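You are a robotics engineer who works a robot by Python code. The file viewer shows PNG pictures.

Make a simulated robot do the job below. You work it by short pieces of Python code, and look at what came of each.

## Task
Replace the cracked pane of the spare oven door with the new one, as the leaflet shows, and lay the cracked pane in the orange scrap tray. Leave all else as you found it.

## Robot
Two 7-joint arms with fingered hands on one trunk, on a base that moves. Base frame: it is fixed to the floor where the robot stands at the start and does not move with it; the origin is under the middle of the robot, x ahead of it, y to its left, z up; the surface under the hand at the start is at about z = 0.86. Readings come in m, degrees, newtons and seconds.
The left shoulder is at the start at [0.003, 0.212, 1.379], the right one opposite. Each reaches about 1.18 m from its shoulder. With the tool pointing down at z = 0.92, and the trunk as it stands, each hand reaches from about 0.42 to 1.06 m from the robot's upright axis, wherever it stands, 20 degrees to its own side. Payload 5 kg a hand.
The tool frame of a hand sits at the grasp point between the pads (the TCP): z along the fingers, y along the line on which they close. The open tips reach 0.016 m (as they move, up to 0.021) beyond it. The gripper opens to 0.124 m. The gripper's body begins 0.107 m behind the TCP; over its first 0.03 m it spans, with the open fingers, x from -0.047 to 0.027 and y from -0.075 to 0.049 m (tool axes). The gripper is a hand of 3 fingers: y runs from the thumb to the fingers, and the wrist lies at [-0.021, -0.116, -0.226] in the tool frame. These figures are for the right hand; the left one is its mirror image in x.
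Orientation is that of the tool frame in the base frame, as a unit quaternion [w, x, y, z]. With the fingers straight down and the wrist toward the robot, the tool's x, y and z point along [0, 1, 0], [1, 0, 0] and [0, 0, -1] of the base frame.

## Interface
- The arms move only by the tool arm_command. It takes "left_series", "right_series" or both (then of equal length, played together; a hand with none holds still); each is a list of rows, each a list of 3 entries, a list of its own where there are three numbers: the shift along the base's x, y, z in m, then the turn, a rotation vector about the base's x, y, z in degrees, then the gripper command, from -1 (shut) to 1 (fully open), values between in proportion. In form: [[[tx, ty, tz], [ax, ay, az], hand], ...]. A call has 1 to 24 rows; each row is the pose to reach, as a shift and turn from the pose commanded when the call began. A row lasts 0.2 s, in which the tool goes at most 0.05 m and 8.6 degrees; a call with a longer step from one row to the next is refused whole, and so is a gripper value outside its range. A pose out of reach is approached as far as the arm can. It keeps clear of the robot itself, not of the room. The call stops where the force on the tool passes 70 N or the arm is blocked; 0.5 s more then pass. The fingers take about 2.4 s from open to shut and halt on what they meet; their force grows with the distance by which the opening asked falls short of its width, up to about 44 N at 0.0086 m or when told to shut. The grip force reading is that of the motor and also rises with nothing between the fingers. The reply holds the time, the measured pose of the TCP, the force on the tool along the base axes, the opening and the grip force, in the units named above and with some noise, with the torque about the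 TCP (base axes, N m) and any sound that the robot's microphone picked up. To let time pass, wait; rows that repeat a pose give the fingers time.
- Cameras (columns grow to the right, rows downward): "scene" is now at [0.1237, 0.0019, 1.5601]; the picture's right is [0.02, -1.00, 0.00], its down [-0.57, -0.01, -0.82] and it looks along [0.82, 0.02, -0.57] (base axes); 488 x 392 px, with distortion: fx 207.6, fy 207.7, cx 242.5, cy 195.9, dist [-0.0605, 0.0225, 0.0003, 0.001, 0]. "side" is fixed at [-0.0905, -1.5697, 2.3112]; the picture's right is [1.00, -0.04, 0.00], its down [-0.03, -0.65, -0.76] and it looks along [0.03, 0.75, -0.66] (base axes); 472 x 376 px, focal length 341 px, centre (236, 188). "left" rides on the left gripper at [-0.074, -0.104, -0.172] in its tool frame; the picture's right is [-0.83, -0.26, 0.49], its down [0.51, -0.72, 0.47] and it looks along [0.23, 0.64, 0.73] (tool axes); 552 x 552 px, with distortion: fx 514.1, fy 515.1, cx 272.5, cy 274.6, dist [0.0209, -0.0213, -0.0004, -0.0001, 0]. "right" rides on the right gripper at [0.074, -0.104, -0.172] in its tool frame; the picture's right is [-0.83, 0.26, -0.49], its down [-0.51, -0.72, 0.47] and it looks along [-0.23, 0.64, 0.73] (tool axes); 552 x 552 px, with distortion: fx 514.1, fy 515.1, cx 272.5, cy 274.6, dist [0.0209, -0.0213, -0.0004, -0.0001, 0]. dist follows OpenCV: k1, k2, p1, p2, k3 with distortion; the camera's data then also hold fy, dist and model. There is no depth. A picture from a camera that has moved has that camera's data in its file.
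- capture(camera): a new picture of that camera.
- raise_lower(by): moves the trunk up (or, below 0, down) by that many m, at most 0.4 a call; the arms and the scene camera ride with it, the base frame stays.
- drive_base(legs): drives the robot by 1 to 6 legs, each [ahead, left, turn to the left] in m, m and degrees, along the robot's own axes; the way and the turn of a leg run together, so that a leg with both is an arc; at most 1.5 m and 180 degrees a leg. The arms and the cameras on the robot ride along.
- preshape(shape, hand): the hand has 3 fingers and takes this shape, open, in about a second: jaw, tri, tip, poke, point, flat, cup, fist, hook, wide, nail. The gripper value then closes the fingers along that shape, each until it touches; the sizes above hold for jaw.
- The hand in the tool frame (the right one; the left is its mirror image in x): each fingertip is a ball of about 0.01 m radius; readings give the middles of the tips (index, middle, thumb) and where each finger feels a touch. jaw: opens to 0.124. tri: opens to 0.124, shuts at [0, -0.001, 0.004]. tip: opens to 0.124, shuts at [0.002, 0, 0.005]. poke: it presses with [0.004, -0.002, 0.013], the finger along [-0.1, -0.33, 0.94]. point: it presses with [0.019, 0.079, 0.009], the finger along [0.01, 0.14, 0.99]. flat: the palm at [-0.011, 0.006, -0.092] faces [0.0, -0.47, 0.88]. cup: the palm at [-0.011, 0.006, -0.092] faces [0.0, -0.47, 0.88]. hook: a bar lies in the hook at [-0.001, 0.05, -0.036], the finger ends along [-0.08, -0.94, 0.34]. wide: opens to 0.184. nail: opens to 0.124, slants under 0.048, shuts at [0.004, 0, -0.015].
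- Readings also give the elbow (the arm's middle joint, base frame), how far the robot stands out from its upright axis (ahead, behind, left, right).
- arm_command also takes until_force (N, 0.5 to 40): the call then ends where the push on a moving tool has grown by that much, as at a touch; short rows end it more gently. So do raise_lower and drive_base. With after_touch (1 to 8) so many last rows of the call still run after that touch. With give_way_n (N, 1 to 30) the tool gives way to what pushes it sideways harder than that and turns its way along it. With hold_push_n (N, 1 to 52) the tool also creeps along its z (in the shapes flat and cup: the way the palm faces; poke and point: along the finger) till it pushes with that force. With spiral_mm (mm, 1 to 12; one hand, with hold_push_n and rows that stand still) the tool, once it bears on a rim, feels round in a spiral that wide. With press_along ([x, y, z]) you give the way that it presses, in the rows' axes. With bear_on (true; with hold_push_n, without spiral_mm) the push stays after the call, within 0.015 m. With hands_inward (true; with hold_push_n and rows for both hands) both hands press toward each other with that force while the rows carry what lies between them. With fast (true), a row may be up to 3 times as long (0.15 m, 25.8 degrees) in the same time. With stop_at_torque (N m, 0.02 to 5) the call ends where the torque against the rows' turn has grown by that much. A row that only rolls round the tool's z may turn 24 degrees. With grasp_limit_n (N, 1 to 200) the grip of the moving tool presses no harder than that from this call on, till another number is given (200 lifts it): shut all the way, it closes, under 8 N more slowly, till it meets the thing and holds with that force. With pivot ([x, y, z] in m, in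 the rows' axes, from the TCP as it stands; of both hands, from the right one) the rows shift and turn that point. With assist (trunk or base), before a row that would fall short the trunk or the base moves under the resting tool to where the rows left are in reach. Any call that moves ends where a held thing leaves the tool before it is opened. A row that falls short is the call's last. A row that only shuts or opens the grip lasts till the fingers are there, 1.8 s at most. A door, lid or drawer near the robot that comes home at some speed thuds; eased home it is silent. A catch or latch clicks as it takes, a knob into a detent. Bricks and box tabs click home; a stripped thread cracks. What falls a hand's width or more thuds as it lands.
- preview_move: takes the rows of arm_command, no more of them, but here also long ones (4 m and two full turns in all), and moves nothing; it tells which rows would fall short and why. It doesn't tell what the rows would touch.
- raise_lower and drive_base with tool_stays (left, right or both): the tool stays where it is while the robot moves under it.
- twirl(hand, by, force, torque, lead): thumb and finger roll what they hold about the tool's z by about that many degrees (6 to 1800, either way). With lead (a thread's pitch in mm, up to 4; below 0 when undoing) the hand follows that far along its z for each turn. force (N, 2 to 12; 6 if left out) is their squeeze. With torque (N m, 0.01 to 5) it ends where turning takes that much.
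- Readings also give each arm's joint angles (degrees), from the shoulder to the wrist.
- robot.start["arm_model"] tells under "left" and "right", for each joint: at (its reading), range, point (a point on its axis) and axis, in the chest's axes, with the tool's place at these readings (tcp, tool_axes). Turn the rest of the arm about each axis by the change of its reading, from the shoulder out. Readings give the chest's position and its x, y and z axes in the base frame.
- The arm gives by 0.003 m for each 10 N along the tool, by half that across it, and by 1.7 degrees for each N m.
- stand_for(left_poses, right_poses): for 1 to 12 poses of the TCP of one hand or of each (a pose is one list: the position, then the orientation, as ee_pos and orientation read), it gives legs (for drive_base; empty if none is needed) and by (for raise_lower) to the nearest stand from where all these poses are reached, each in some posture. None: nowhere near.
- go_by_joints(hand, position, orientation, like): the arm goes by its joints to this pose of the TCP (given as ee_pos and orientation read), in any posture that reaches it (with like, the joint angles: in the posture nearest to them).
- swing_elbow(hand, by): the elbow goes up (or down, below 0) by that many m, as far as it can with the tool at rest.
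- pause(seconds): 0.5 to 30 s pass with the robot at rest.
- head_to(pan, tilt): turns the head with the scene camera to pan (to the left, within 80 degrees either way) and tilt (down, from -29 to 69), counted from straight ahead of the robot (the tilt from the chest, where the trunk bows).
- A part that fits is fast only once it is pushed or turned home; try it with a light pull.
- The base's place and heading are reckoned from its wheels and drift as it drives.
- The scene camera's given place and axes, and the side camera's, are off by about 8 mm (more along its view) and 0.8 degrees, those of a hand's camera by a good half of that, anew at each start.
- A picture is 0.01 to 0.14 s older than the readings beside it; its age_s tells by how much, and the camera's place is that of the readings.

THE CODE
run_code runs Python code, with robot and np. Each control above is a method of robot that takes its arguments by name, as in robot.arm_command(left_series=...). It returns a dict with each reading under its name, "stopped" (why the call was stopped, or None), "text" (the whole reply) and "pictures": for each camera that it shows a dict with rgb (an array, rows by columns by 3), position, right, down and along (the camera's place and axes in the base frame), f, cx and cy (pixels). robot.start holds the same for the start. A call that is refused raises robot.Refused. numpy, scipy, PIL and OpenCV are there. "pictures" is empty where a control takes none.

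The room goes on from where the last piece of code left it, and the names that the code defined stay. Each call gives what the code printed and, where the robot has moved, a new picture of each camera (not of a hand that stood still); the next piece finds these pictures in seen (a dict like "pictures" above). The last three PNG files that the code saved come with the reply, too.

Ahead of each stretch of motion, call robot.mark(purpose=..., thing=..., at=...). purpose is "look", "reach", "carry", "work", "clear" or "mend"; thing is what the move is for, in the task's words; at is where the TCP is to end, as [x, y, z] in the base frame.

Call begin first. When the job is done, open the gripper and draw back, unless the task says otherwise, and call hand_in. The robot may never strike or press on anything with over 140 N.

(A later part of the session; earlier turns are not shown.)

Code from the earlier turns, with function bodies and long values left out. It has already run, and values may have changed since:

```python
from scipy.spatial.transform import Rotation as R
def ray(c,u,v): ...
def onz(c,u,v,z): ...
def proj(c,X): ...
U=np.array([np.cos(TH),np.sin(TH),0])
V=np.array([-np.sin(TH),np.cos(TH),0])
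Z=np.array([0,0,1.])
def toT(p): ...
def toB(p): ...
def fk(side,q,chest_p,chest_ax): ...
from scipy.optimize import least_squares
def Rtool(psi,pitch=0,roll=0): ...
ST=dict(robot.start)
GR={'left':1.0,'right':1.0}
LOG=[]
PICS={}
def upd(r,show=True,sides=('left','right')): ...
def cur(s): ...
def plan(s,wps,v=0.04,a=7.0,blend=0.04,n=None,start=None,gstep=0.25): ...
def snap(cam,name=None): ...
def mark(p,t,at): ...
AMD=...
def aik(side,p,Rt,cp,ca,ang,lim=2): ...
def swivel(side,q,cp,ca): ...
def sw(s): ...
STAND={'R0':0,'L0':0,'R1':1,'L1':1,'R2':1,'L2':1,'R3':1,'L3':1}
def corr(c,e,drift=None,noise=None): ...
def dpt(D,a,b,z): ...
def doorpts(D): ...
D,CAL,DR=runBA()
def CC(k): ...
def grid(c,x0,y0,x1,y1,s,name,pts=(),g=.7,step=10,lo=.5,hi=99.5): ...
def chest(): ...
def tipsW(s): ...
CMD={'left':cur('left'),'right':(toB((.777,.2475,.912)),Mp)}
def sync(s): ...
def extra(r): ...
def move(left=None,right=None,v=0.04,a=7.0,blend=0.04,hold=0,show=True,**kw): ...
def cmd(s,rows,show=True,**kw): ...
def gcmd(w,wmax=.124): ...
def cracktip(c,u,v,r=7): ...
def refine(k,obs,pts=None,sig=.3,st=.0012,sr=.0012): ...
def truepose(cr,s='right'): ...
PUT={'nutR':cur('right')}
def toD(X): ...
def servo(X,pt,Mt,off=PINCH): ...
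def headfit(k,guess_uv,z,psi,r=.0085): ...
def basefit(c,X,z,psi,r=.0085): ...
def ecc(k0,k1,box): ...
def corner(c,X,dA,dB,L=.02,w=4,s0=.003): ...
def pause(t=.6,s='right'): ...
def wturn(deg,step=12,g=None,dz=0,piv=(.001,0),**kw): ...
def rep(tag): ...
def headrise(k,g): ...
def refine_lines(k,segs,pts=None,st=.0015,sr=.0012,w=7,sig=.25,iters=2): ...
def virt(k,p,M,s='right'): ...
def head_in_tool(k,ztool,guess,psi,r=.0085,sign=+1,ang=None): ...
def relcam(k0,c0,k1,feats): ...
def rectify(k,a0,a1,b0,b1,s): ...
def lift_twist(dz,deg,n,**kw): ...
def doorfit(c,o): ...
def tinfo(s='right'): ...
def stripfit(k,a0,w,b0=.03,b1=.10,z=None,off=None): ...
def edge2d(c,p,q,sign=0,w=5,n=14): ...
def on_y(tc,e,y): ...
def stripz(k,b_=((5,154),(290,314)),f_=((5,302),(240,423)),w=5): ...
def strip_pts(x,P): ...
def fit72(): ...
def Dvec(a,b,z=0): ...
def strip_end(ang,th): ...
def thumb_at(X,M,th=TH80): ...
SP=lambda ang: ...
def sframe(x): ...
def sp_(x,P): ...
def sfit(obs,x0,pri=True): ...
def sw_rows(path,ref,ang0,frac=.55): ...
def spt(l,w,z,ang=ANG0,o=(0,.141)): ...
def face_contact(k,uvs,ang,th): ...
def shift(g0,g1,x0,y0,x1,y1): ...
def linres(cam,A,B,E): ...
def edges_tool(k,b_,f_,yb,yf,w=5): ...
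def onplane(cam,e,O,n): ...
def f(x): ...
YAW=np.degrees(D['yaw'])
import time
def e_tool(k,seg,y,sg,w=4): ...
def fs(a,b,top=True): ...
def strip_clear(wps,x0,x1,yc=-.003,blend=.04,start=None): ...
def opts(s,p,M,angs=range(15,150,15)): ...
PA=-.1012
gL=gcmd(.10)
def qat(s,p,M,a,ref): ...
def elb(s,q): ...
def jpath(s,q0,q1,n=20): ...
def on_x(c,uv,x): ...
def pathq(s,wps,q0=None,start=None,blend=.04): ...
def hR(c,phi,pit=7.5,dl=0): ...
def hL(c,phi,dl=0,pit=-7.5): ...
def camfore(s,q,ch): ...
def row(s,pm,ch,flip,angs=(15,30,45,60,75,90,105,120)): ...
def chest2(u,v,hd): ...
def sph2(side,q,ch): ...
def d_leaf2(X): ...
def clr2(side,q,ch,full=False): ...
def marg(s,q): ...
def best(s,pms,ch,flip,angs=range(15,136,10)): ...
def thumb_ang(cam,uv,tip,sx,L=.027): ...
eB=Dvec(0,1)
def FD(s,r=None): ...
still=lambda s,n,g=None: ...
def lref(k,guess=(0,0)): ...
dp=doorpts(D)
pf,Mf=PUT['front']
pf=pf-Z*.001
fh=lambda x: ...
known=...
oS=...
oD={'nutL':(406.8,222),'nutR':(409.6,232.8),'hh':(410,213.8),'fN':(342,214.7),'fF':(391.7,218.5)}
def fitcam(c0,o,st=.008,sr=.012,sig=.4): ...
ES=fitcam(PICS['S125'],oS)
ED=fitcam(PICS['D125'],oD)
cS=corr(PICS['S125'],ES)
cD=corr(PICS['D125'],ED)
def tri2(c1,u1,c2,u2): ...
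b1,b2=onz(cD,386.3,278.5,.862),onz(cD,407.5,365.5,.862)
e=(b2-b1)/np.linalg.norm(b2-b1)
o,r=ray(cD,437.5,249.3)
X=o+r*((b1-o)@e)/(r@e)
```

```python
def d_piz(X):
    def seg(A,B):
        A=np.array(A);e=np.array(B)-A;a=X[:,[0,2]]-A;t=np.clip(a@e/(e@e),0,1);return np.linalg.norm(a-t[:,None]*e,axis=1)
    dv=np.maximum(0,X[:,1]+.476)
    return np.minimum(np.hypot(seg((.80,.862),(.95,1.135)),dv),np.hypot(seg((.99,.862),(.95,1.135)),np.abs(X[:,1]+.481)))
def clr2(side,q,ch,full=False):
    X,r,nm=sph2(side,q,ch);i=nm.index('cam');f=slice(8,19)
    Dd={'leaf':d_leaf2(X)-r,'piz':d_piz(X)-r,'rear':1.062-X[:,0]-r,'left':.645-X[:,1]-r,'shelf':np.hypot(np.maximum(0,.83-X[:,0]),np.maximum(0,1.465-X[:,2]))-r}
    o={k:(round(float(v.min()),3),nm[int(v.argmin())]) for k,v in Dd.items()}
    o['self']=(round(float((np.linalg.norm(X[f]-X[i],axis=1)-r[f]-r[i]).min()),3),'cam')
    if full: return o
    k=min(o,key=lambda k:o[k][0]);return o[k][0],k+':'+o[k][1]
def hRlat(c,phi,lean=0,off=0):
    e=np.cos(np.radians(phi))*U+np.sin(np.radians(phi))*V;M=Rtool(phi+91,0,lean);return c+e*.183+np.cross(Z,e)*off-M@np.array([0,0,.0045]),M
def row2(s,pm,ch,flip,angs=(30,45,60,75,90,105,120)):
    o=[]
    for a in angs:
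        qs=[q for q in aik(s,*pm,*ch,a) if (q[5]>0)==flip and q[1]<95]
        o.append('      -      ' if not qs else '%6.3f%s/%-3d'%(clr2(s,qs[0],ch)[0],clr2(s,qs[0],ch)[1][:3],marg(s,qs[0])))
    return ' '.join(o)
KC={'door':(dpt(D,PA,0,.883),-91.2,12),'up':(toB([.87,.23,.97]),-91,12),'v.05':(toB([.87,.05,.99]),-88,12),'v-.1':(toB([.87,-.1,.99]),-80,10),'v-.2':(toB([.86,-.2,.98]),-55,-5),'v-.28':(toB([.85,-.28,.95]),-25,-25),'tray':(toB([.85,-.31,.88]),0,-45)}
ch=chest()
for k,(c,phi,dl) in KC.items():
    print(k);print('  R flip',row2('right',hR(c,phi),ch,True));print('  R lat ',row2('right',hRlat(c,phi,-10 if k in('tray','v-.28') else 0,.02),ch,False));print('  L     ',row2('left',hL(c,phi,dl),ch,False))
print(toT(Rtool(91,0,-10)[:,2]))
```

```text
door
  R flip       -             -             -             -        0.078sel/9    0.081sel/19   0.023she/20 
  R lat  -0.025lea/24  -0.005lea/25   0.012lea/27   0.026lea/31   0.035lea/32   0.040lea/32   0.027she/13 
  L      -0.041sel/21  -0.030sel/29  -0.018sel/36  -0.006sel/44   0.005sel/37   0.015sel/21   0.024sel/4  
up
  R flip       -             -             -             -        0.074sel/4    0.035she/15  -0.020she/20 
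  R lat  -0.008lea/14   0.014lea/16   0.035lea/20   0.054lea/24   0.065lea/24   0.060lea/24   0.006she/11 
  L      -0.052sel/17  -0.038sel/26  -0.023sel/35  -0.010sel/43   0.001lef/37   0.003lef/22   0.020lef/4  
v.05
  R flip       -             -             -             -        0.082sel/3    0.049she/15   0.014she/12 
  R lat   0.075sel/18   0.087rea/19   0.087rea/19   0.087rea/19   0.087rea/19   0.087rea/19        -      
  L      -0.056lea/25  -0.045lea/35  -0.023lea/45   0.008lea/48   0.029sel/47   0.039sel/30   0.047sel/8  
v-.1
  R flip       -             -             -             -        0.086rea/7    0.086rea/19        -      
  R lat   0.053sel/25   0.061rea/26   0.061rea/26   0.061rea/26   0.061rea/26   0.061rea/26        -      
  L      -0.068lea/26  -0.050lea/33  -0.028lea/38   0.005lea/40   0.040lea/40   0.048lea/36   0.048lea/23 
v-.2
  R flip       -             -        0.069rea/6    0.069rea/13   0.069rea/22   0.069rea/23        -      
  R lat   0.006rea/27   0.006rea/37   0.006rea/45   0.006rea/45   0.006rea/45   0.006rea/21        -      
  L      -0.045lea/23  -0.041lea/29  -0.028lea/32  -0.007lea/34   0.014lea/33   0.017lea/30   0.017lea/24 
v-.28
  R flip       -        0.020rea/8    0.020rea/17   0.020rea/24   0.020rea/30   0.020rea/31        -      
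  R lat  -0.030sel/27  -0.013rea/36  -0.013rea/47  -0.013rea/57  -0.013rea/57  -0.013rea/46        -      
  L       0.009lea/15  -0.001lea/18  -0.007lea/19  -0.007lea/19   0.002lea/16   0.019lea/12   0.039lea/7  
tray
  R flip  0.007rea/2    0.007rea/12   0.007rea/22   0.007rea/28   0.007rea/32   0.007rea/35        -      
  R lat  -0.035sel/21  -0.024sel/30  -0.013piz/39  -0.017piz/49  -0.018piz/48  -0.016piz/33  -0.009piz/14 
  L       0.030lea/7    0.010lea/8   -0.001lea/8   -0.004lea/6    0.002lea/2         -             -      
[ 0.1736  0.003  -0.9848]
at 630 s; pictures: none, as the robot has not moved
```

```python
def clr2(side,q,ch,full=False):
    X,r,nm=sph2(side,q,ch);i=nm.index('cam');f=slice(8,19)
    Dd={'leaf':d_leaf2(X)-r,'piz':d_piz(X)-r,'rear':1.062-X[:,0]-r,'left':.645-X[:,1]-r,'shelf':np.hypot(np.maximum(0,.83-X[:,0]),np.maximum(0,1.465-X[:,2]))-r}
    o={k:(round(float(v.min()),3),nm[int(v.argmin())]) for k,v in Dd.items()}
    o['self']=(round(float((np.linalg.norm(X[f]-X[i],axis=1)-r[f]-r[i]).min())+.04,3),'cam')
    if full: return o
    k=min(o,key=lambda k:o[k][0]);return o[k][0],k+':'+o[k][1]
print('now',clr2('left',ST['left_joint angles'],chest(),True));print('at the block',clr2('left',[58.4,19.1,-26.5,72.3,78.0,-98.3,-64.2],chest(),True),clr2('left',[70.7,31.6,-56.6,72.4,101.5,-80.2,-64.1],chest(),True))
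for st in[(.23,-.08,12),(.23,-.18,12),(.23,-.28,12),(.23,-.08,0),(.23,-.18,0)]:
    ch=chest2(*st);print('=====',st)
    for k,(c,phi,dl) in KC.items():
        print('%-6s'%k,'R',row2('right',hR(c,phi),ch,True));print('       L',row2('left',hL(c,phi,dl),ch,False))
```

```text
(0.054, 'fore'), 'shelf': (0.285, 'fore'), 'self': (0.025, 'cam')}
at the block {'leaf': (0.033, 'fore'), 'piz': (0.79, 'finger'), 'rear': (0.126, 'finger'), 'left': (0.055, 'wrist'), 'shelf': (0.129, 'wrist'), 'self': (-0.012, 'cam')} {'leaf': (0.093, 'fore'), 'piz': (0.788, 'finger'), 'rear': (0.126, 'finger'), 'left': (0.012, 'upper'), 'shelf': (0.129, 'wrist'), 'self': (0.017, 'cam')}
===== (0.23, -0.08, 12)
door   R       -             -             -             -        0.077lea/9    0.086rea/19   0.044she/21 
       L -0.053lea/18  -0.039lea/24  -0.027lea/30  -0.016lea/36  -0.005lea/35   0.006lea/19   0.017lea/3  
up     R       -             -             -             -        0.093rea/4    0.043she/14  -0.008she/23 
       L -0.045lea/14  -0.020lea/21   0.004lea/29   0.020sel/36   0.031sel/35   0.042sel/20   0.051sel/4  
v.05   R       -             -             -             -        0.091rea/3    0.028she/15  -0.013she/17 
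       L -0.054lea/20  -0.039lea/30  -0.017lea/40   0.009lea/50   0.038lea/42   0.064lea/25   0.076lea/6  
v-.1   R       -             -             -             -        0.086rea/5    0.067she/17   0.026she/9  
       L -0.060lea/29  -0.049lea/39  -0.025lea/45   0.004lea/48   0.036lea/49   0.048lea/36   0.048lea/16 
v-.2   R       -             -             -        0.069rea/8    0.069rea/18   0.069rea/28        -      
       L -0.038lea/30  -0.036lea/37  -0.025lea/37  -0.007lea/37   0.014lea/37   0.017lea/34   0.017lea/21 
v-.28  R       -        0.020rea/5    0.020rea/14   0.020rea/22   0.020rea/29   0.020rea/32        -      
       L  0.018lea/24   0.007lea/28   0.001lea/31  -0.000lea/31   0.007lea/29   0.023lea/24   0.042lea/18 
tray   R  0.007rea/3    0.007rea/11   0.007rea/18   0.007rea/23   0.007rea/28   0.007rea/31   0.007rea/7  
       L  0.040lea/17   0.018lea/19   0.005lea/19   0.000lea/18   0.004lea/14   0.023lea/10   0.059lea/3  
===== (0.23, -0.18, 12)
door   R       -             -             -        0.045lea/3    0.064lea/10   0.078lea/18   0.086lea/21 
       L       -             -             -             -             -             -             -      
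up     R       -             -             -             -        0.093rea/4    0.063she/13   0.026she/22 
       L -0.025lea/11  -0.014lea/17  -0.001lea/22   0.013lea/27   0.024sel/32   0.031sel/18   0.038sel/3  
v.05   R       -             -             -             -        0.091rea/3    0.025she/14  -0.022she/21 
       L -0.047lea/17  -0.033lea/26  -0.012lea/35   0.011lea/44   0.037lea/38   0.055sel/22   0.064sel/4  
v-.1   R       -             -             -             -        0.086rea/4    0.036she/16  -0.001she/15 
       L -0.052lea/25  -0.040lea/35  -0.020lea/46   0.007lea/55   0.032lea/50   0.048lea/33   0.048lea/10 
v-.2   R       -             -             -        0.069rea/4    0.069rea/14   0.069rea/25   0.027she/9  
       L -0.032lea/32  -0.028lea/36  -0.019lea/36  -0.004lea/36   0.015lea/36   0.017lea/34   0.017lea/19 
v-.28  R       -        0.020rea/2    0.020rea/12   0.020rea/21   0.020rea/29   0.020rea/33   0.020rea/6  
       L  0.031lea/27   0.020lea/27   0.014lea/27   0.012lea/27   0.016lea/27   0.029lea/27   0.047lea/19 
tray   R       -        0.007rea/7    0.007rea/14   0.007rea/20   0.007rea/25   0.007rea/29   0.007rea/11 
       L  0.061lea/26   0.036lea/30   0.021lea/31   0.015lea/30   0.016lea/27   0.030lea/22   0.064lea/15 
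===== (0.23, -0.28, 12)
door   R       -       -0.010lea/3    0.001lea/5    0.013lea/8    0.023lea/8    0.031lea/7    0.038lea/5  
       L       -             -             -             -             -             -             -      
up     R       -             -             -             -        0.091lea/5    0.093rea/11   0.092she/13 
       L       -             -             -             -             -             -             -      
v.05   R       -             -             -             -        0.091rea/3    0.034she/13  -0.009she/23 
       L -0.033lea/13  -0.021lea/21  -0.004lea/29   0.016lea/36   0.031sel/35   0.042sel/20   0.051sel/3  
v-.1   R       -             -             -             -        0.086rea/4    0.025she/15  -0.020she/19 
       L -0.046lea/21  -0.033lea/31  -0.015lea/42   0.007lea/52   0.031lea/44   0.048lea/27   0.048lea/7  
v-.2   R       -             -             -        0.069rea/2    0.069rea/12   0.040she/23  -0.003she/15 
       L -0.025lea/28  -0.020lea/38  -0.011lea/38   0.003lea/38   0.017lea/38   0.017lea/34   0.017lea/17 
v-.28  R       -             -        0.020rea/12   0.020rea/20   0.020rea/29   0.020rea/34   0.014she/12 
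       L  0.047lea/25   0.037lea/25   0.031lea/25   0.029lea/25   0.031lea/25   0.040lea/25   0.054lea/17 
tray   R       -        0.007rea/4    0.007rea/12   0.007rea/19   0.007rea/25   0.007rea/30   0.007rea/15 
       L  0.086piz/29   0.065lea/29   0.048lea/29   0.040lea/29   0.038lea/29   0.045lea/25   0.071lea/15 
===== (0.23, -0.08, 0)
door   R       -             -             -        0.032lea/2    0.054lea/10   0.073lea/18   0.084she/19 
       L -0.051lea/16  -0.025lea/24  -0.008lea/31   0.005lea/39   0.017lea/37   0.029lea/21   0.040lea/5  
up     R       -             -             -             -        0.093rea/4    0.071she/14   0.038she/23 
       L -0.045lea/12  -0.017lea/21   0.008sel/30   0.022sel/38   0.036sel/37   0.048sel/22   0.058sel/5  
v.05   R       -             -             -             -        0.091rea/3    0.056she/15   0.026she/22 
       L -0.057lea/20  -0.045lea/30  -0.022lea/41   0.007lea/52   0.038lea/45   0.068lea/29   0.076lea/8  
v-.1   R       -             -             -             -        0.086rea/6    0.082she/18   0.039she/16 
       L -0.068lea/28  -0.057lea/39  -0.030lea/44   0.003lea/44   0.038lea/44   0.048lea/35   0.048lea/18 
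v-.2   R       -             -        0.069rea/3    0.069rea/10   0.069rea/19   0.069rea/29   0.056she/12 
       L -0.044lea/30  -0.042lea/30  -0.029lea/30  -0.009lea/30   0.014lea/30   0.017lea/30   0.017lea/18 
v-.28  R       -        0.020rea/5    0.020rea/15   0.020rea/23   0.020rea/30   0.020rea/34   0.020rea/11 
       L  0.008lea/28  -0.002lea/28  -0.008lea/28  -0.010lea/28   0.000lea/28   0.018lea/28   0.039lea/20 
tray   R  0.007rea/3    0.007rea/11   0.007rea/19   0.007rea/25   0.007rea/30   0.007rea/34   0.007rea/15 
       L  0.022lea/24   0.001lea/27  -0.014lea/28  -0.019lea/27  -0.015lea/25   0.014lea/20   0.056lea/13 
===== (0.23, -0.18, 0)
door   R       -             -             -        0.017lea/6    0.034lea/10   0.049lea/9    0.060lea/6  
       L -0.062lea/14  -0.066lea/19  -0.059lea/25  -0.045lea/30  -0.030lea/35  -0.015lea/20  -0.001lea/5  
up     R       -             -             -             -        0.091lea/5    0.093rea/13   0.078she/12 
       L -0.048lea/9   -0.032lea/16  -0.011lea/23   0.012lea/30   0.026sel/34   0.036sel/20   0.046sel/5  
v.05   R       -             -             -             -        0.091rea/3    0.053she/14   0.021she/24 
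       L -0.055lea/15  -0.041lea/26  -0.019lea/36   0.008lea/45   0.037lea/40   0.061sel/24   0.071sel/6  
v-.1   R       -             -             -             -        0.086rea/5    0.064she/16   0.033she/20 
       L -0.060lea/24  -0.049lea/35  -0.026lea/47   0.003lea/47   0.034lea/47   0.048lea/35   0.048lea/14 
v-.2   R       -             -             -        0.069rea/6    0.069rea/16   0.069rea/26   0.044she/17 
       L -0.036lea/29  -0.033lea/29  -0.024lea/29  -0.007lea/29   0.014lea/29   0.017lea/29   0.017lea/15 
v-.28  R       -        0.020rea/3    0.020rea/13   0.020rea/22   0.020rea/30   0.020rea/34   0.020rea/15 
       L  0.024lea/22   0.012lea/22   0.005lea/22   0.003lea/22   0.008lea/22   0.023lea/22   0.042lea/17 
tray   R       -        0.007rea/8    0.007rea/15   0.007rea/22   0.007rea/28   0.007rea/33   0.007rea/16 
       L  0.043lea/31   0.019lea/31   0.003lea/31  -0.005lea/31  -0.004lea/31   0.018lea/25   0.058lea/15
at 630 s; pictures: none, as the robot has not moved
```

```python
def sols(s,pm,ch,a,lim=-25): return [q for q in aik(s,*pm,*ch,a,lim=lim) if q[5]<0 and q[1]<95 and q[3]>0]
for st in[(.23,.019,12),(.23,.12,12),(.20,.12,0),(.23,.2,12),(.15,.1,0)]:
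    ch=chest2(*st);print(st)
    for pit in(7.5,25):
      for a in(45,60,75,90,105):
        for q in sols('right',hR(KC['door'][0],-91.2,pit),ch,a): print('  ',pit,a,q.round().astype(int).tolist(),clr2('right',q,ch))
```

```text
(0.23, 0.019, 12)
   7.5 45 [48, 20, -48, 88, 29, -131, 152] (-0.005, 'leaf:fore')
   7.5 60 [57, 25, -63, 88, 46, -124, 163] (0.027, 'leaf:fore')
   7.5 75 [68, 29, -79, 88, 60, -116, 170] (0.054, 'leaf:fore')
   7.5 90 [79, 29, -95, 88, 73, -106, 175] (0.079, 'leaf:fore')
   7.5 105 [90, 27, -112, 88, 83, -95, 177] (0.086, 'rear:cam')
   25 45 [44, 27, -41, 98, 39, -120, 154] (0.025, 'leaf:fore')
   25 60 [53, 34, -57, 98, 53, -111, 163] (0.05, 'leaf:fore')
   25 75 [66, 38, -74, 98, 64, -101, 170] (0.072, 'leaf:fore')
   25 90 [80, 40, -93, 98, 74, -90, 174] (0.087, 'rear:cam')
   25 105 [93, 37, -112, 98, 83, -79, 176] (0.067, 'shelf:upper')
(0.23, 0.12, 12)
   7.5 45 [41, 28, -40, 98, 26, -132, 146] (-0.025, 'leaf:fore')
   7.5 60 [50, 35, -56, 98, 43, -125, 158] (0.01, 'leaf:fore')
   7.5 75 [63, 40, -73, 98, 57, -116, 167] (0.04, 'leaf:fore')
   7.5 90 [77, 41, -93, 98, 69, -106, 172] (0.07, 'leaf:fore')
   7.5 105 [90, 38, -112, 98, 79, -95, 176] (0.086, 'rear:cam')
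   25 45 [35, 33, -32, 105, 38, -121, 147] (0.001, 'leaf:fore')
   25 60 [45, 42, -47, 105, 51, -112, 157] (0.032, 'leaf:fore')
   25 75 [58, 49, -66, 105, 62, -102, 164] (0.056, 'leaf:fore')
   25 90 [76, 51, -89, 105, 71, -90, 169] (0.08, 'leaf:fore')
   25 105 [93, 49, -112, 105, 79, -79, 172] (0.077, 'shelf:upper')
(0.2, 0.12, 0)
   7.5 45 [51, 17, -50, 85, 24, -127, 139] (-0.048, 'leaf:fore')
   7.5 60 [59, 22, -64, 85, 41, -121, 150] (-0.021, 'leaf:fore')
   7.5 75 [69, 25, -80, 85, 55, -114, 158] (0.006, 'leaf:fore')
   7.5 90 [80, 25, -96, 85, 68, -104, 163] (0.038, 'leaf:fore')
   7.5 105 [90, 23, -112, 85, 79, -94, 166] (0.069, 'leaf:fore')
   25 45 [47, 24, -44, 93, 37, -117, 142] (-0.018, 'leaf:fore')
   25 60 [57, 30, -59, 93, 50, -109, 151] (0.011, 'leaf:fore')
   25 75 [68, 34, -76, 93, 62, -100, 157] (0.035, 'leaf:fore')
   25 90 [81, 35, -94, 93, 72, -90, 161] (0.059, 'leaf:fore')
   25 105 [93, 33, -111, 93, 82, -79, 164] (0.082, 'leaf:fore')
(0.23, 0.2, 12)
   7.5 45 [34, 33, -32, 103, 23, -132, 139] (-0.044, 'leaf:fore')
   7.5 60 [43, 41, -48, 103, 40, -125, 152] (-0.011, 'leaf:fore')
   7.5 75 [56, 47, -67, 103, 54, -116, 162] (0.02, 'leaf:fore')
   7.5 90 [73, 50, -89, 103, 65, -106, 168] (0.056, 'leaf:fore')
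   7.5 105 [90, 48, -112, 103, 75, -94, 172] (0.086, 'rear:cam')
   25 45 [28, 37, -22, 109, 37, -121, 140] (-0.023, 'leaf:fore')
   25 60 [36, 48, -36, 109, 50, -112, 151] (0.011, 'leaf:fore')
   25 75 [49, 56, -57, 109, 60, -102, 158] (0.037, 'leaf:fore')
   25 90 [70, 60, -84, 109, 69, -90, 164] (0.065, 'leaf:fore')
   25 105 [93, 58, -112, 109, 76, -78, 167] (0.087, 'rear:cam')
(0.15, 0.1, 0)
   7.5 45 [55, 13, -51, 74, 23, -123, 136] (-0.061, 'leaf:fore')
   7.5 60 [63, 17, -65, 74, 39, -118, 145] (-0.041, 'leaf:fore')
   7.5 75 [71, 20, -80, 74, 54, -111, 152] (-0.014, 'leaf:fore')
   7.5 90 [81, 20, -95, 74, 67, -103, 157] (0.018, 'leaf:fore')
   7.5 105 [90, 18, -110, 74, 79, -94, 160] (0.05, 'leaf:fore')
   25 45 [52, 20, -45, 83, 36, -114, 138] (-0.03, 'leaf:fore')
   25 60 [61, 26, -60, 83, 50, -107, 146] (-0.004, 'leaf:fore')
   25 75 [71, 29, -76, 83, 62, -98, 152] (0.023, 'leaf:fore')
   25 90 [81, 30, -93, 83, 73, -89, 156] (0.046, 'leaf:fore')
   25 105 [92, 28, -110, 83, 84, -79, 158] (0.069, 'leaf:fore')
at 630 s; pictures: none, as the robot has not moved
```

```python
def ev(phi): return np.cos(np.radians(phi))*U+np.sin(np.radians(phi))*V
def interp(keys,n):
    K=np.array(keys,float);d=np.maximum(np.linalg.norm(np.diff(K[:,:3],axis=0),axis=1)/.02,np.abs(np.diff(K[:,3:],axis=0)).max(1)/3.5);s=np.r_[0,np.cumsum(d+1e-6)]
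    t=np.linspace(0,s[-1],n);return np.array([np.interp(t,s,K[:,j]) for j in range(K.shape[1])]).T
def pane_pts(c,phi):
    e=ev(phi);n=np.cross(Z,e);return toT(np.array([c+e*x+n*y for x in np.linspace(-.175,.175,15) for y in(-.0825,.0825)]+[c+e*x+n*y for x in(-.175,.175) for y in(-.055,-.027,0,.027,.055)]))
def pane_clr(c,phi):
    X=pane_pts(c,phi);o={'p-leaf':d_leaf2(X).min()-.004,'p-piz':d_piz(X).min(),'p-rear':1.062-X[:,0].max(),'p-left':.645-X[:,1].max()}
    return o
def simik1(side,q,p,M,ch,it=3):
    rg=AMD[side]['rg']
    for _ in range(it):
        t,T,pts,axs=fk(side,q,*ch);e=np.r_[p-t,R.from_matrix(M@T.T).as_rotvec()]
        J=np.vstack([np.cross(axs,t-pts).T,axs.T]);q=q+np.degrees(J.T@np.linalg.solve(J@J.T+1e-6*np.eye(6),e))
    return q
def run2(keys,qR,qL,ch,pitR,n=22,verbose=False,pitL=-7.5):
    out=[]
    for u,v,z,phi,dl in interp(keys,n):
        c=toB([u,v,z]);qR=simik1('right',qR,*hR(c,phi,pitR),ch);qL=simik1('left',qL,*hL(c,phi,dl,pitL),ch)
        a,b=clr2('right',qR,ch),clr2('left',qL,ch);pc=pane_clr(c,phi);k=min(pc,key=pc.get)
        mR,mL=marg('right',qR),marg('left',qL);out.append([a[0],b[0],pc[k],mR*.003,mL*.003])
        if verbose: print(np.round([u,v,z,phi,dl],3).tolist(),'R',a,int(mR),qR.round().astype(int).tolist(),round(swivel('right',qR,*ch)),'L',b,int(mL),round(swivel('left',qL,*ch)),k,round(pc[k],3))
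    return np.array(out),qR,qL
c0=toT(dpt(D,PA,0,.8835));qL0=np.array(ST['left_joint angles']);ch=chest()
def build(x):
    return [[*c0,-91.2,13],[c0[0],c0[1],.91,-91.2,13],[x[0],x[1],x[2],x[3],x[4]],[x[5],x[6],x[7],x[8],x[9]],[x[10],x[11],x[12],x[13],x[14]],[x[17],-.314,.93,0,x[15]],[x[17],-.314,.885,0,x[15]]]
def cost(x,verbose=False):
    qs=sols('right',hR(toB(c0),-91.2,x[18]),ch,x[16])
    if not qs: return 9
    o,_,_=run2(build(x),qs[0],qL0,ch,x[18],n=26,verbose=verbose)
    pen=np.log(np.exp(-np.minimum(o,.06)/.005).sum())*.005
    return pen+.06*max(x[2],x[7],x[12])+.0006*max(0,-x[15]-45)+.05*max(0,.80-x[17])+.001*max(0,x[18]-35)+.001*max(0,max(x[4],x[9])-45)
x0=np.array([.87,.2,1.0,-80,10,.87,-.05,1.04,-70,5,.82,-.27,1.0,-35,-20,-45,62,.78,33.]);sg=np.array([.01,.03,.02,5,6,.01,.04,.02,6,6,.015,.03,.02,6,6,4,4,.01,2])
t0=time.time();print(cost(x0),time.time()-t0)
def es(cost,x0,sg,T=50,lam=14,seed=0):
    rng=np.random.default_rng(seed);x=x0.copy();bx,bc=x0.copy(),cost(x0);t0=time.time();s=1.
    while time.time()-t0<T:
        Xs=x+s*sg*rng.standard_normal((lam,len(x)));cs=np.array([cost(y) for y in Xs]);i=np.argsort(cs)[:4];w=np.array([.4,.3,.2,.1]);x=w@Xs[i];s*=.96
        if cs[i[0]]<bc: bx,bc=Xs[i[0]].copy(),cs[i[0]]
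    c_=cost(x)
    return (x,c_) if c_<bc else (bx,bc)
xb,cb=es(cost,x0,sg,T=45);print(xb.round(3).tolist(),cb);cost(xb,True)
```

```text
0.07074861042855037 0.14133048057556152
[0.872, 0.212, 1.002, -85.344, 17.726, 0.894, 0.05, 1.065, -75.221, 16.779, 0.83, -0.279, 1.062, -42.014, 0.224, -35.75, 67.379, 0.79, 33.904] 0.05802291514393113
[0.877, 0.248, 0.884, -91.2, 13.0] R (0.071, 'leaf:fore') 6 [56, 41, -61, 102, 61, -99, 165] 67 L (0.022, 'leaf:fore') 38 61 p-leaf 0.083
[0.877, 0.244, 0.92, -90.588, 13.494] R (0.083, 'leaf:fore') 6 [58, 42, -60, 104, 63, -102, 165] 67 L (0.022, 'self:cam') 37 61 p-leaf 0.085
[0.875, 0.231, 0.954, -88.405, 15.256] R (0.083, 'rear:cam') 8 [60, 44, -58, 106, 65, -104, 163] 67 L (0.027, 'self:cam') 40 61 p-leaf 0.082
[0.873, 0.217, 0.988, -86.221, 17.018] R (0.08, 'rear:cam') 9 [62, 45, -57, 107, 68, -106, 161] 68 L (0.022, 'left:upper') 42 62 p-leaf 0.082
[0.875, 0.192, 1.01, -84.072, 17.607] R (0.073, 'rear:cam') 8 [63, 48, -56, 108, 70, -106, 157] 68 L (0.019, 'left:upper') 44 62 p-rear 0.087
[0.879, 0.158, 1.023, -81.946, 17.408] R (0.063, 'rear:cam') 8 [63, 52, -55, 108, 72, -106, 152] 70 L (0.023, 'left:upper') 46 62 p-rear 0.076
[0.884, 0.124, 1.036, -79.819, 17.209] R (0.053, 'rear:cam') 9 [63, 55, -54, 108, 73, -106, 147] 71 L (0.022, 'leaf:fore') 48 62 p-rear 0.066
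[0.889, 0.09, 1.05, -77.693, 17.01] R (0.044, 'rear:cam') 9 [64, 58, -52, 108, 75, -105, 142] 72 L (0.025, 'leaf:fore') 49 62 p-rear 0.055
[0.893, 0.055, 1.063, -75.567, 16.812] R (0.035, 'rear:cam') 9 [64, 62, -51, 107, 76, -105, 136] 73 L (0.034, 'leaf:fore') 49 62 p-rear 0.045
[0.888, 0.02, 1.065, -72.164, 15.255] R (0.033, 'rear:cam') 11 [63, 65, -51, 107, 77, -104, 130] 74 L (0.035, 'leaf:fore') 45 62 p-rear 0.042
[0.881, -0.016, 1.064, -68.513, 13.435] R (0.033, 'rear:cam') 13 [62, 68, -50, 106, 78, -102, 123] 76 L (0.035, 'leaf:fore') 41 62 p-rear 0.04
[0.874, -0.053, 1.064, -64.862, 11.615] R (0.033, 'rear:cam') 15 [61, 72, -50, 106, 79, -100, 116] 78 L (0.035, 'leaf:fore') 38 61 p-rear 0.039
[0.867, -0.089, 1.064, -61.211, 9.794] R (0.034, 'rear:cam') 17 [60, 75, -50, 105, 79, -98, 109] 80 L (0.034, 'leaf:fore') 35 61 p-leaf 0.022
[0.86, -0.125, 1.063, -57.56, 7.974] R (0.036, 'rear:cam') 19 [59, 78, -50, 104, 80, -96, 102] 82 L (0.034, 'leaf:fore') 33 60 p-leaf 0.019
[0.853, -0.161, 1.063, -53.909, 6.154] R (0.038, 'rear:cam') 21 [58, 80, -50, 102, 81, -94, 95] 84 L (0.034, 'leaf:fore') 32 59 p-rear 0.039
[0.846, -0.197, 1.063, -50.258, 4.334] R (0.041, 'rear:cam') 23 [57, 83, -50, 101, 83, -92, 89] 86 L (0.034, 'leaf:fore') 31 58 p-rear 0.04
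[0.839, -0.233, 1.062, -46.607, 2.513] R (0.043, 'shelf:fore') 25 [56, 85, -50, 99, 84, -90, 82] 88 L (0.033, 'leaf:fore') 27 57 p-rear 0.043
[0.832, -0.269, 1.062, -42.956, 0.693] R (0.041, 'shelf:fore') 26 [55, 87, -50, 97, 85, -88, 75] 89 L (0.034, 'leaf:fore') 22 55 p-piz 0.027
[0.826, -0.283, 1.047, -37.232, -3.871] R (0.039, 'rear:palm') 28 [55, 86, -51, 96, 84, -87, 69] 90 L (0.035, 'leaf:fore') 19 55 p-piz 0.025
[0.82, -0.288, 1.027, -30.788, -9.388] R (0.032, 'rear:palm') 29 [54, 84, -52, 95, 83, -85, 63] 90 L (0.038, 'leaf:fore') 18 54 p-piz 0.042
[0.814, -0.294, 1.007, -24.344, -14.905] R (0.027, 'rear:palm') 31 [53, 83, -52, 95, 82, -84, 57] 90 L (0.04, 'leaf:fore') 16 53 p-piz 0.05
[0.807, -0.299, 0.986, -17.901, -20.423] R (0.024, 'rear:palm') 32 [53, 81, -53, 94, 81, -82, 52] 90 L (0.041, 'leaf:fore') 13 52 p-piz 0.055
[0.801, -0.304, 0.966, -11.457, -25.94] R (0.024, 'rear:palm') 34 [52, 80, -54, 94, 80, -81, 46] 91 L (0.043, 'leaf:fore') 11 51 p-piz 0.064
[0.795, -0.31, 0.946, -5.013, -31.458] R (0.027, 'rear:palm') 35 [51, 79, -55, 94, 79, -79, 41] 91 L (0.044, 'leaf:fore') 9 50 p-piz 0.075
[0.79, -0.314, 0.922, 0.0, -35.75] R (0.031, 'rear:palm') 37 [50, 77, -56, 94, 78, -77, 37] 91 L (0.044, 'leaf:fore') 7 49 p-piz 0.08
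[0.79, -0.314, 0.885, 0.0, -35.75] R (0.031, 'rear:palm') 40 [48, 76, -57, 93, 77, -74, 37] 93 L (0.039, 'leaf:fore') 8 49 p-piz 0.08
at 630 s; pictures: none, as the robot has not moved
```

```python
PITR=34;wR=.11;gR=gcmd(wR);FIN=np.array([-.004,.0645,.005])
def chk2(s,wps,q0=None,start=None,other=None,blend=.04,ch=None):
    ch=ch or chest();pl=plan(s,wps,.03,5,blend,start=start);q=np.array(ST[s+'_joint angles'] if q0 is None else q0,float);Q=[]
    for p,M,_ in pl: q=simik1(s,q,p,M,ch);Q.append(q)
    cl=[clr2(s,q,ch,True) for q in Q];mn={k:min(c[k] for c in cl) for k in cl[0]};rg=AMD[s]['rg'];Q=np.array(Q)
    aa=''
    if other is not None:
        B,rb,nb=sph2('left' if s=='right' else 'right',other,ch);aa=9
        for q in Q:
            A,ra,na=sph2(s,q,ch);aa=min(aa,float((np.linalg.norm(A[:,None]-B[None],axis=2)-ra[:,None]-rb[None]).min()))
        aa=round(aa,3)
    print('chk',s,{k:v for k,v in mn.items() if v[0]<.08},'margin',np.minimum(Q-rg[:,0],rg[:,1]-Q).min(0).round().astype(int).tolist(),'swivel',round(swivel(s,Q[-1],*ch)),'q',Q[-1].round().astype(int).tolist(),'arm-arm',aa)
    return Q[-1],pl[-1][:2]
MR=Rtool(-90+YAW,PITR,-2)
fR=dpt(D,PA,-.175-.0095-.003,.8855);pR=fR-MR@FIN
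wp1=[(toB([.885,.13,.985]),Rtool(-45,18),gR),(pR+Z*.05+V*.005,Rtool(-72,30,-2),gR)]
q1,s1=chk2('right',wp1,other=ST['left_joint angles'])
for a in(60,66,72,78):
    q=qat('right',*s1,a,q1);print(a,(elb('right',q)-elb('right',q1))[2].round(3),end=' ');chk2('right',[(pR+Z*.02,MR,gR),(pR,MR,gR)],q0=q,start=s1,other=ST['left_joint angles'])
```

```text
chk right {'leaf': (0.054, 'fore')} margin [85, 52, 49, 41, 93, 16, 22] swivel 80 q [74, 43, -78, 102, 71, -96, 150] arm-arm 0.053
60 -0.109 chk right {'leaf': (0.064, 'fore')} margin [115, 60, 95, 42, 107, 4, 12] swivel 57 q [49, 37, -49, 102, 55, -106, 159] arm-arm 0.127
66 -0.078 chk right {'leaf': (0.073, 'fore')} margin [110, 62, 88, 42, 102, 8, 10] swivel 64 q [54, 40, -57, 102, 60, -102, 162] arm-arm 0.127
72 -0.047 chk right {} margin [105, 65, 80, 42, 98, 13, 7] swivel 71 q [59, 42, -65, 102, 65, -97, 165] arm-arm 0.127
78 -0.014 chk right {} margin [99, 66, 72, 42, 94, 17, 5] swivel 77 q [66, 44, -73, 102, 69, -92, 167] arm-arm 0.127
at 630 s; pictures: none, as the robot has not moved
```

```python
mark('reach','cracked pane',pR)
r=robot.preshape(shape='jaw',hand='right');upd(r,False,('right',));GR['right']=1.0
r=move(right=wp1,v=.035,grasp_limit_n=200)
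r=robot.swing_elbow(hand='right',by=-.06);upd(r,True,('right',));print('swivel',sw('right'))
r=move(right=[(pR+Z*.018,MR,gR)],v=.03);tinfo('right')
print([toD(t).round(4) for t in tipsW('right')],'left F',toT(ST['left_force']).round(1));print('err',toT(cur('right')[0]-CMD['right'][0]).round(4),R.from_matrix(cur('right')[1]@MR.T).as_rotvec(degrees=True).round(2))
snap('right','R126');snap('left','L126')
```

```text
t 633.4 stopped: None {}
  right T [0.8784 0.1169 0.9805] F [-0.5  0.8 -0.4] w 0.1095 gf 0.1 q [74.5, 43.0, -78.0, 102.1, 71.3, -97.3, 149.9] elb [ 0.754 -0.327  1.244]
  extra {'left_touch': [None, None, [-0.0017, -0.0531, 0.0052]]}
t 634.6 stopped: None {}
  right T [0.8788 0.1169 0.9807] F [-0.4 -0.3  0.5] w 0.1095 gf 0.0 q [64.9, 40.6, -65.2, 102.0, 64.8, -104.6, 146.8] elb [ 0.735 -0.318  1.192]
swivel 70.3
t 636.6 stopped: None {}
  right T [0.8801 0.1125 0.9506] F [ 0.2 -0.2  0.1] w 0.1095 gf 0.1 q [59.1, 41.2, -61.3, 102.6, 64.2, -101.1, 164.2] elb [ 0.716 -0.332  1.164]
  extra {'left_touch': [None, None, [-0.0019, -0.053, 0.0053]]}
  tips [[7.6, 64.3, 4.3], [-15.4, 64.5, 4.9], [-0.1, -66.1, 2.8]] touch rel None torque [-0.02 -0.02 -0.03]
[array([-0.0876, -0.1864,  0.9114]), array([-0.1106, -0.1869,  0.9113]), array([-0.0964, -0.0787,  0.9847])] left F [-1.3  8.4  0.1]
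err [0.0014 0.0014 0.007 ] [-0.57 -0.1   0.45]
at 637 s; pictures: scene, right, side
```

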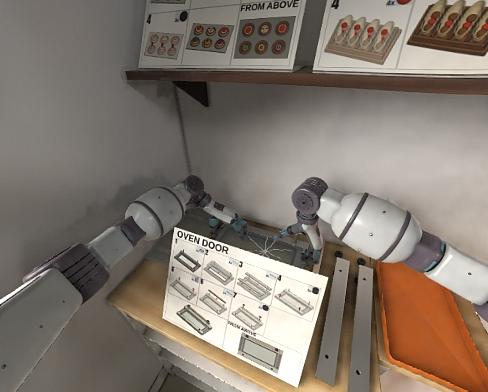

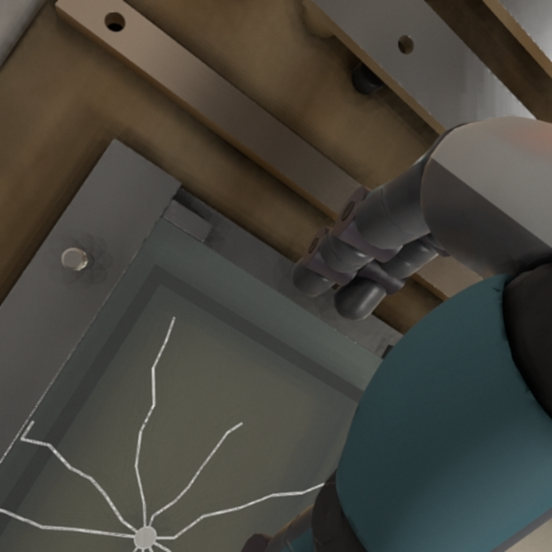

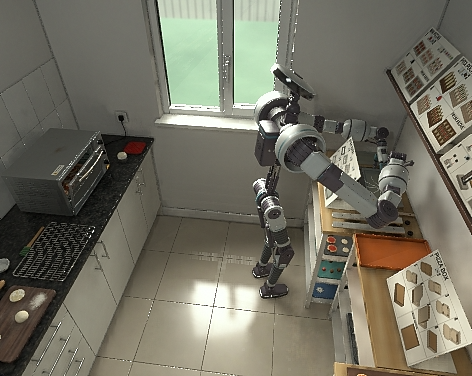

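```python
sync('right')
c=CC('R126');dp=doorpts(D)
o={'C':(145.5,537)}
sh=np.array(o['C'])-proj(c,dp['C'])[0];print(sh)
for k,uv in(('T3',(242,423)),('T4',(174,317))): o[k]=cracktip(c,*uv)
o['sR']=(73,259);print(o,{k:proj(c,dp[k])[0].round(1) for k in o})
cr,x,e=refine('R126',o,st=.003,sr=.004);print((x*1000).round(1),e)
pt,Mt=truepose(cr,'right');print('true tips',[toD(pt+Mt@np.array(t)).round(4) for t in ST['right_fingertips'][:2]])
E=edge2d(c,(215,250),(290,297),sign=0,w=5);print('right end',np.array([toD(onz(cr,*e,.8847)) for e in E[::3]]).round(4).tolist())
print('blocks',toD(onz(cr,204,241,.885)).round(4),toD(onz(cr,164,214,.885)).round(4))
grid(PICS['R126'],130,160,410,380,4,'a.png',pts=[tuple(proj(cr,dpt(D,a,-.175,.8847))[0]) for a in np.linspace(-.18,-.02,17)],step=20)
```

```text
[-2.3111 -5.0104]
{'C': (145.5, 537), 'T3': (241.7625670230882, 422.6221569015891), 'T4': (173.84746644429416, 316.59311383722627), 'sR': (73, 259)} {'C': array([147.8, 542. ]), 'T3': array([243.7, 427.7]), 'T4': array([176.2, 322.7]), 'sR': array([ 75.7, 264.7])}
[-0.   0.6 -1.   5.6  7.9 -1.1] 0.8231505537069665
true tips [array([-0.0906, -0.1867,  0.9104]), array([-0.1136, -0.1872,  0.9106])]
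right end [[-0.0487, -0.1748, 0.8847], [-0.0588, -0.1746, 0.8847], [-0.0691, -0.1744, 0.8847], [-0.0797, -0.1745, 0.8847], [-0.0905, -0.1746, 0.8847]]
blocks [-0.0418 -0.1761  0.885 ] [-0.019  -0.1768  0.885 ]
at 637 s; pictures: a.png
```

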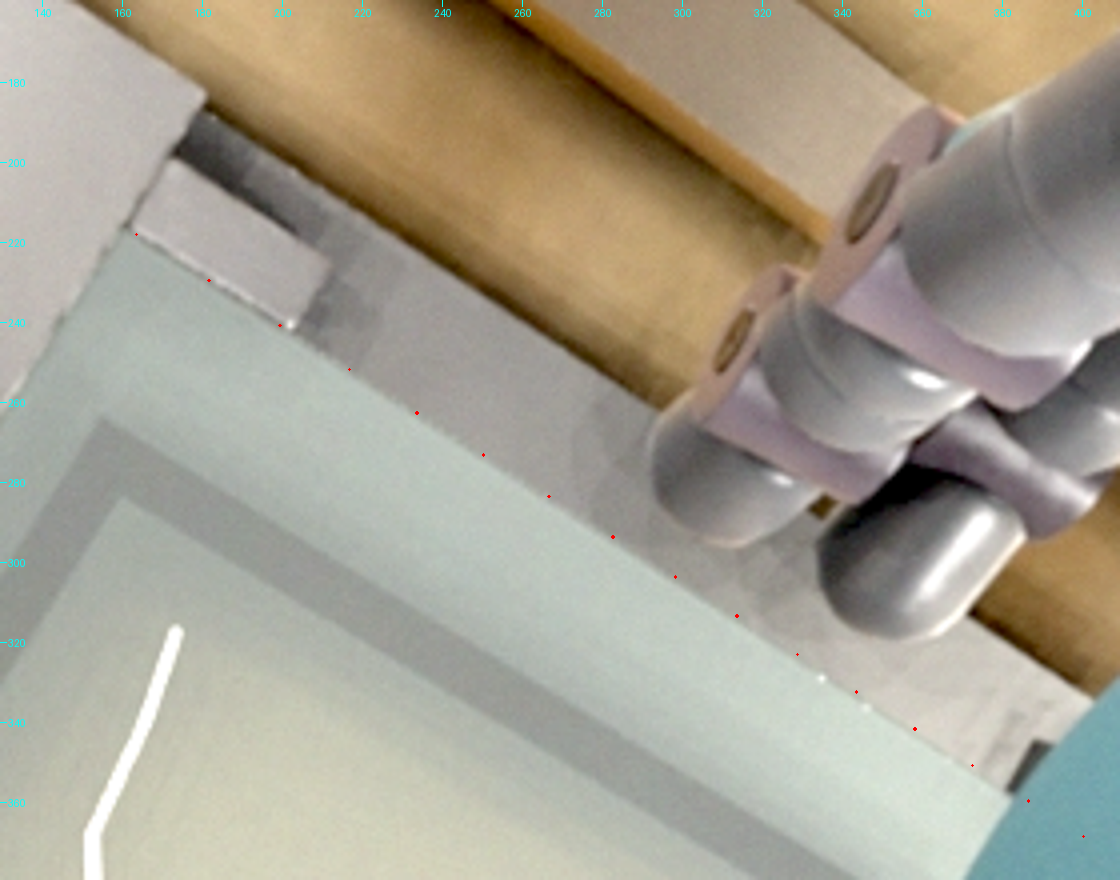

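```python
p,M=CMD['right'];mark('reach','cracked pane',p-Z*.025)
r=move(right=[(p-Z*.0225-eB*.0005,M,gR)],v=.01,show=False)
print([toD(t).round(4) for t in tipsW('right')[:2]])
r=cmd('right',still('right',9),hold_push_n=3,press_along=[0,0,-1]);tinfo('right')
print([toD(t).round(4) for t in tipsW('right')[:2]],'L',FD('left'))
```

```text
[array([-0.088 , -0.1875,  0.8896]), array([-0.111 , -0.188 ,  0.8896])]
t 640.0 stopped: None {}
  right T [0.8792 0.1113 0.9222] F [ 0.2 -0.4  2.8] w 0.1079 gf 0.0 q [57.4, 40.8, -62.1, 101.0, 62.3, -99.3, 163.3] elb [ 0.713 -0.335  1.155]
  extra {'left_mean force': [0.52, 8.52, 0.22], 'left_touch': [None, None, [-0.0018, -0.0535, 0.0045]], 'right_mean force': [0.25, -0.08, 1.23], 'right_touch': [[0.0145, 0.072, 0.0136], None, None]}
  tips [[8.3, 63.6, 4.4], [-15.4, 64.5, 4.9], [-0.3, -65.3, 3.4]] touch rel [[6.2, 8.4, 9.2], None, None] torque [-0.16 -0.04 -0.02]
[array([-0.0878, -0.1873,  0.8836]), array([-0.1115, -0.1884,  0.8832])] L [-1.14  8.46  0.22]
at 640 s; pictures: scene, right, side
```

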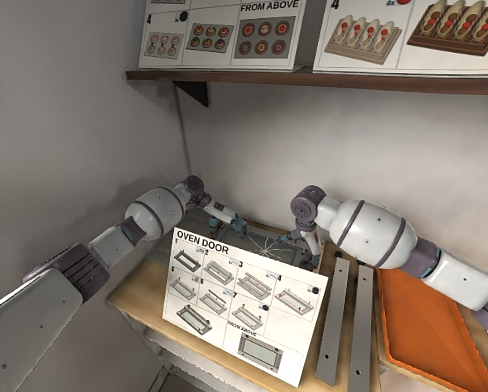

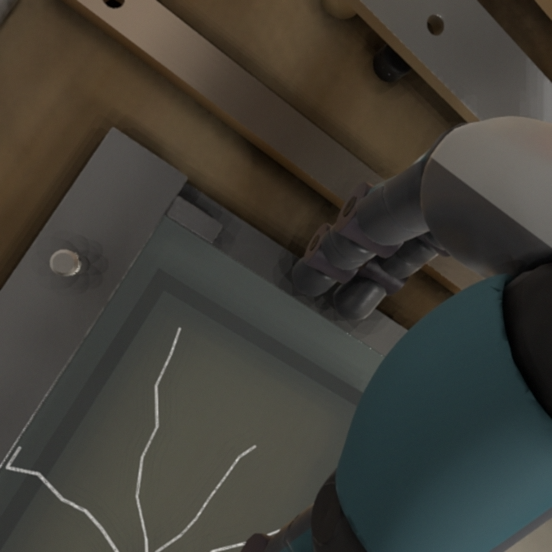

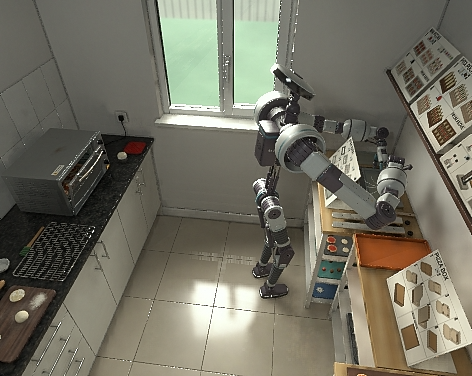

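```python
def both(rowsL,rowsR,show=False,**kw):
    f=lambda rows:[[[float(x) for x in r[0]],[float(x) for x in r[1]],float(r[2])] for r in rows]
    r=robot.arm_command(left_series=f(rowsL),right_series=f(rowsR),**kw);upd(r,show)
    for s,rows in(('left',rowsL),('right',rowsR)):
        GR[s]=rows[-1][2];CMD[s]=(CMD[s][0]+rows[-1][0],R.from_rotvec(rows[-1][1],degrees=True).as_matrix()@CMD[s][1])
    if r['stopped'] or 'short' in r['text']: print('STOPPED',r['stopped'],r['text'][:400])
    return r
def rep2(e=None):
    e=-eB if e is None else e;n=np.cross(Z,e)
    for s in('left','right'):
        f=np.array(LOG[-1].get(s+'_mean force',ST[s+'_force']));t=np.array(ST[s+'_fingertips']);to=LOG[-1].get(s+'_touch') or [None]*3;p,M=cur(s)
        print(' ',s,'F e,n,z',np.array([f@e,f@n,f[2]]).round(1),'w',ST[s+'_grip_width'],'gf',ST[s+'_gripper_force'],'q',ST[s+'_joint angles'],'sw',sw(s))
        for i in range(3):
            if to[i] is not None:
                d=M@(np.array(to[i])-t[i]);print('     tip',i,(t[i]*1000).round(1),'T',toT(p+M@t[i]).round(4),'touch e,n,z',(np.array([d@e,d@n,d[2]])*1000).round(1))
mark('work','cracked pane',CMD['right'][0]+eB*.01)
dR=[.002,.004,.006,.0075,.009,.010,.010,.010,.010,.010];dL=[0,0,0,.001,.0025,.0035,.0035,.0035,.0035,.0035]
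r=both([[-eB*d,[0,0,0],gL] for d in dL],[[eB*d+Z*.0003,[0,0,0],gR] for d in dR]);rep2()
snap('right','R127');snap('left','L127')
```

```text
left F e,n,z [-11.6  -0.6   0.8] w 0.1028 gf 0.0 q [62.1, 25.2, -57.3, 60.0, 99.0, -76.1, -79.9] sw 60.9
     tip 2 [  1.3 -62.8   4.4] T [0.8859 0.4303 0.8836] touch e,n,z [ 7.4 -0.3  0.7]
  right F e,n,z [ 6.6 -0.8  1.9] w 0.1096 gf 0.1 q [57.7, 40.0, -62.2, 100.6, 61.9, -99.7, 163.8] sw 67.7
     tip 0 [ 9.  64.8  5.2] T [0.8877 0.0652 0.8842] touch e,n,z [-5.   1.  -2.7]
     tip 1 [-16.4  65.3   4.8] T [0.8623 0.0645 0.8849] touch e,n,z [-7.   0.1  0.2]
at 642 s; pictures: scene, right, side
```

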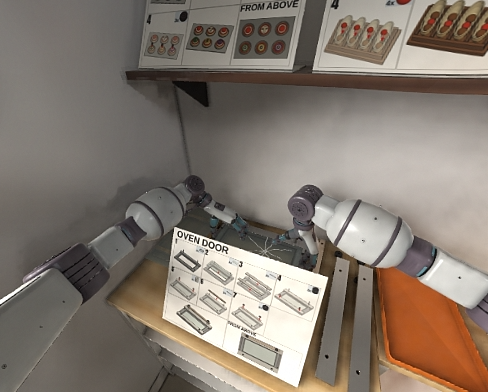

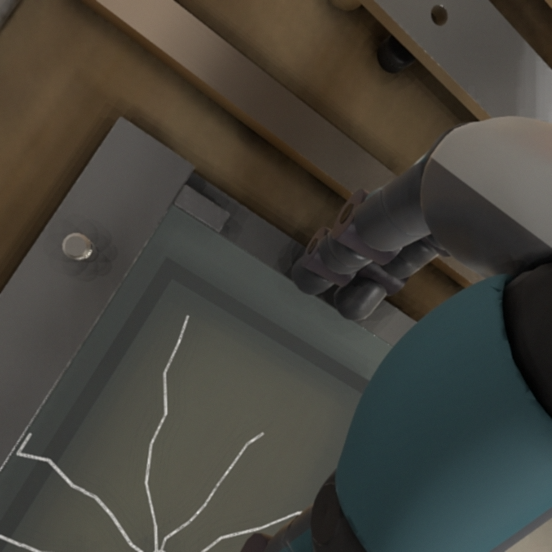

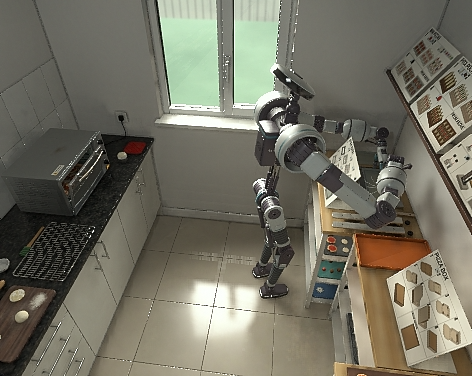

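```python
pL0,pR0=cur('left')[0],cur('right')[0]
r=both(still('left',10),still('right',10),hold_push_n=22,hands_inward=True);rep2();extra(r)
print('moved',toT(cur('left')[0]-pL0).round(4),toT(cur('right')[0]-pR0).round(4));print(r['text'][:300])
snap('right','R128');snap('left','L128')
```

```text
left F e,n,z [-16.3  -0.2   5.6] w 0.1015 gf 0.1 q [62.4, 25.2, -57.9, 62.1, 97.6, -75.8, -78.0] sw 61.1
     tip 2 [  2.  -60.5   4.1] T [0.8857 0.4171 0.8925] touch e,n,z [-5.1 -4.9 -9.9]
  right F e,n,z [16.2 -1.7  3.7] w 0.1094 gf 0.1 q [58.3, 38.5, -62.7, 99.2, 61.5, -101.2, 164.2] sw 67.2
     tip 0 [ 8.  66.2  4.9] T [0.8875 0.0681 0.8837] touch e,n,z [-3.9  1.  -2.6]
     tip 1 [-16.1  65.8   3.8] T [0.8635 0.0679 0.8854] touch e,n,z [-7.   0.7 -1.1]
  extra {'left_mean force': [3.0, 15.98, 5.61], 'left_touch': [None, None, [-0.0018, -0.0676, 0.0132]], 'right_mean force': [-4.8, -15.54, 3.73], 'right_touch': [[0.0091, 0.0642, 0.0091], [-0.0152, 0.0604, 0.0084], None]}
moved [-0.0019 -0.0115  0.0068] [ 0.0011  0.0053 -0.0014]
clock: 645.0
left_ee_pos: [0.9443, 0.1972, 0.9028]
left_orientation: [0.052, 0.998, 0.015, 0.01]
left_force: [2.5, 15.1, 9.3]
left_mean force: [3.0, 15.98, 5.61]
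left_wrist_torque: [0.89, -0.07, -0.32]
left_grip_width: 0.1015
left_gripper_force: 0.1
left_shape: jaw
left_fingertips: [[-0.0079, 0.0597
at 645 s; pictures: scene, right, left, side
```

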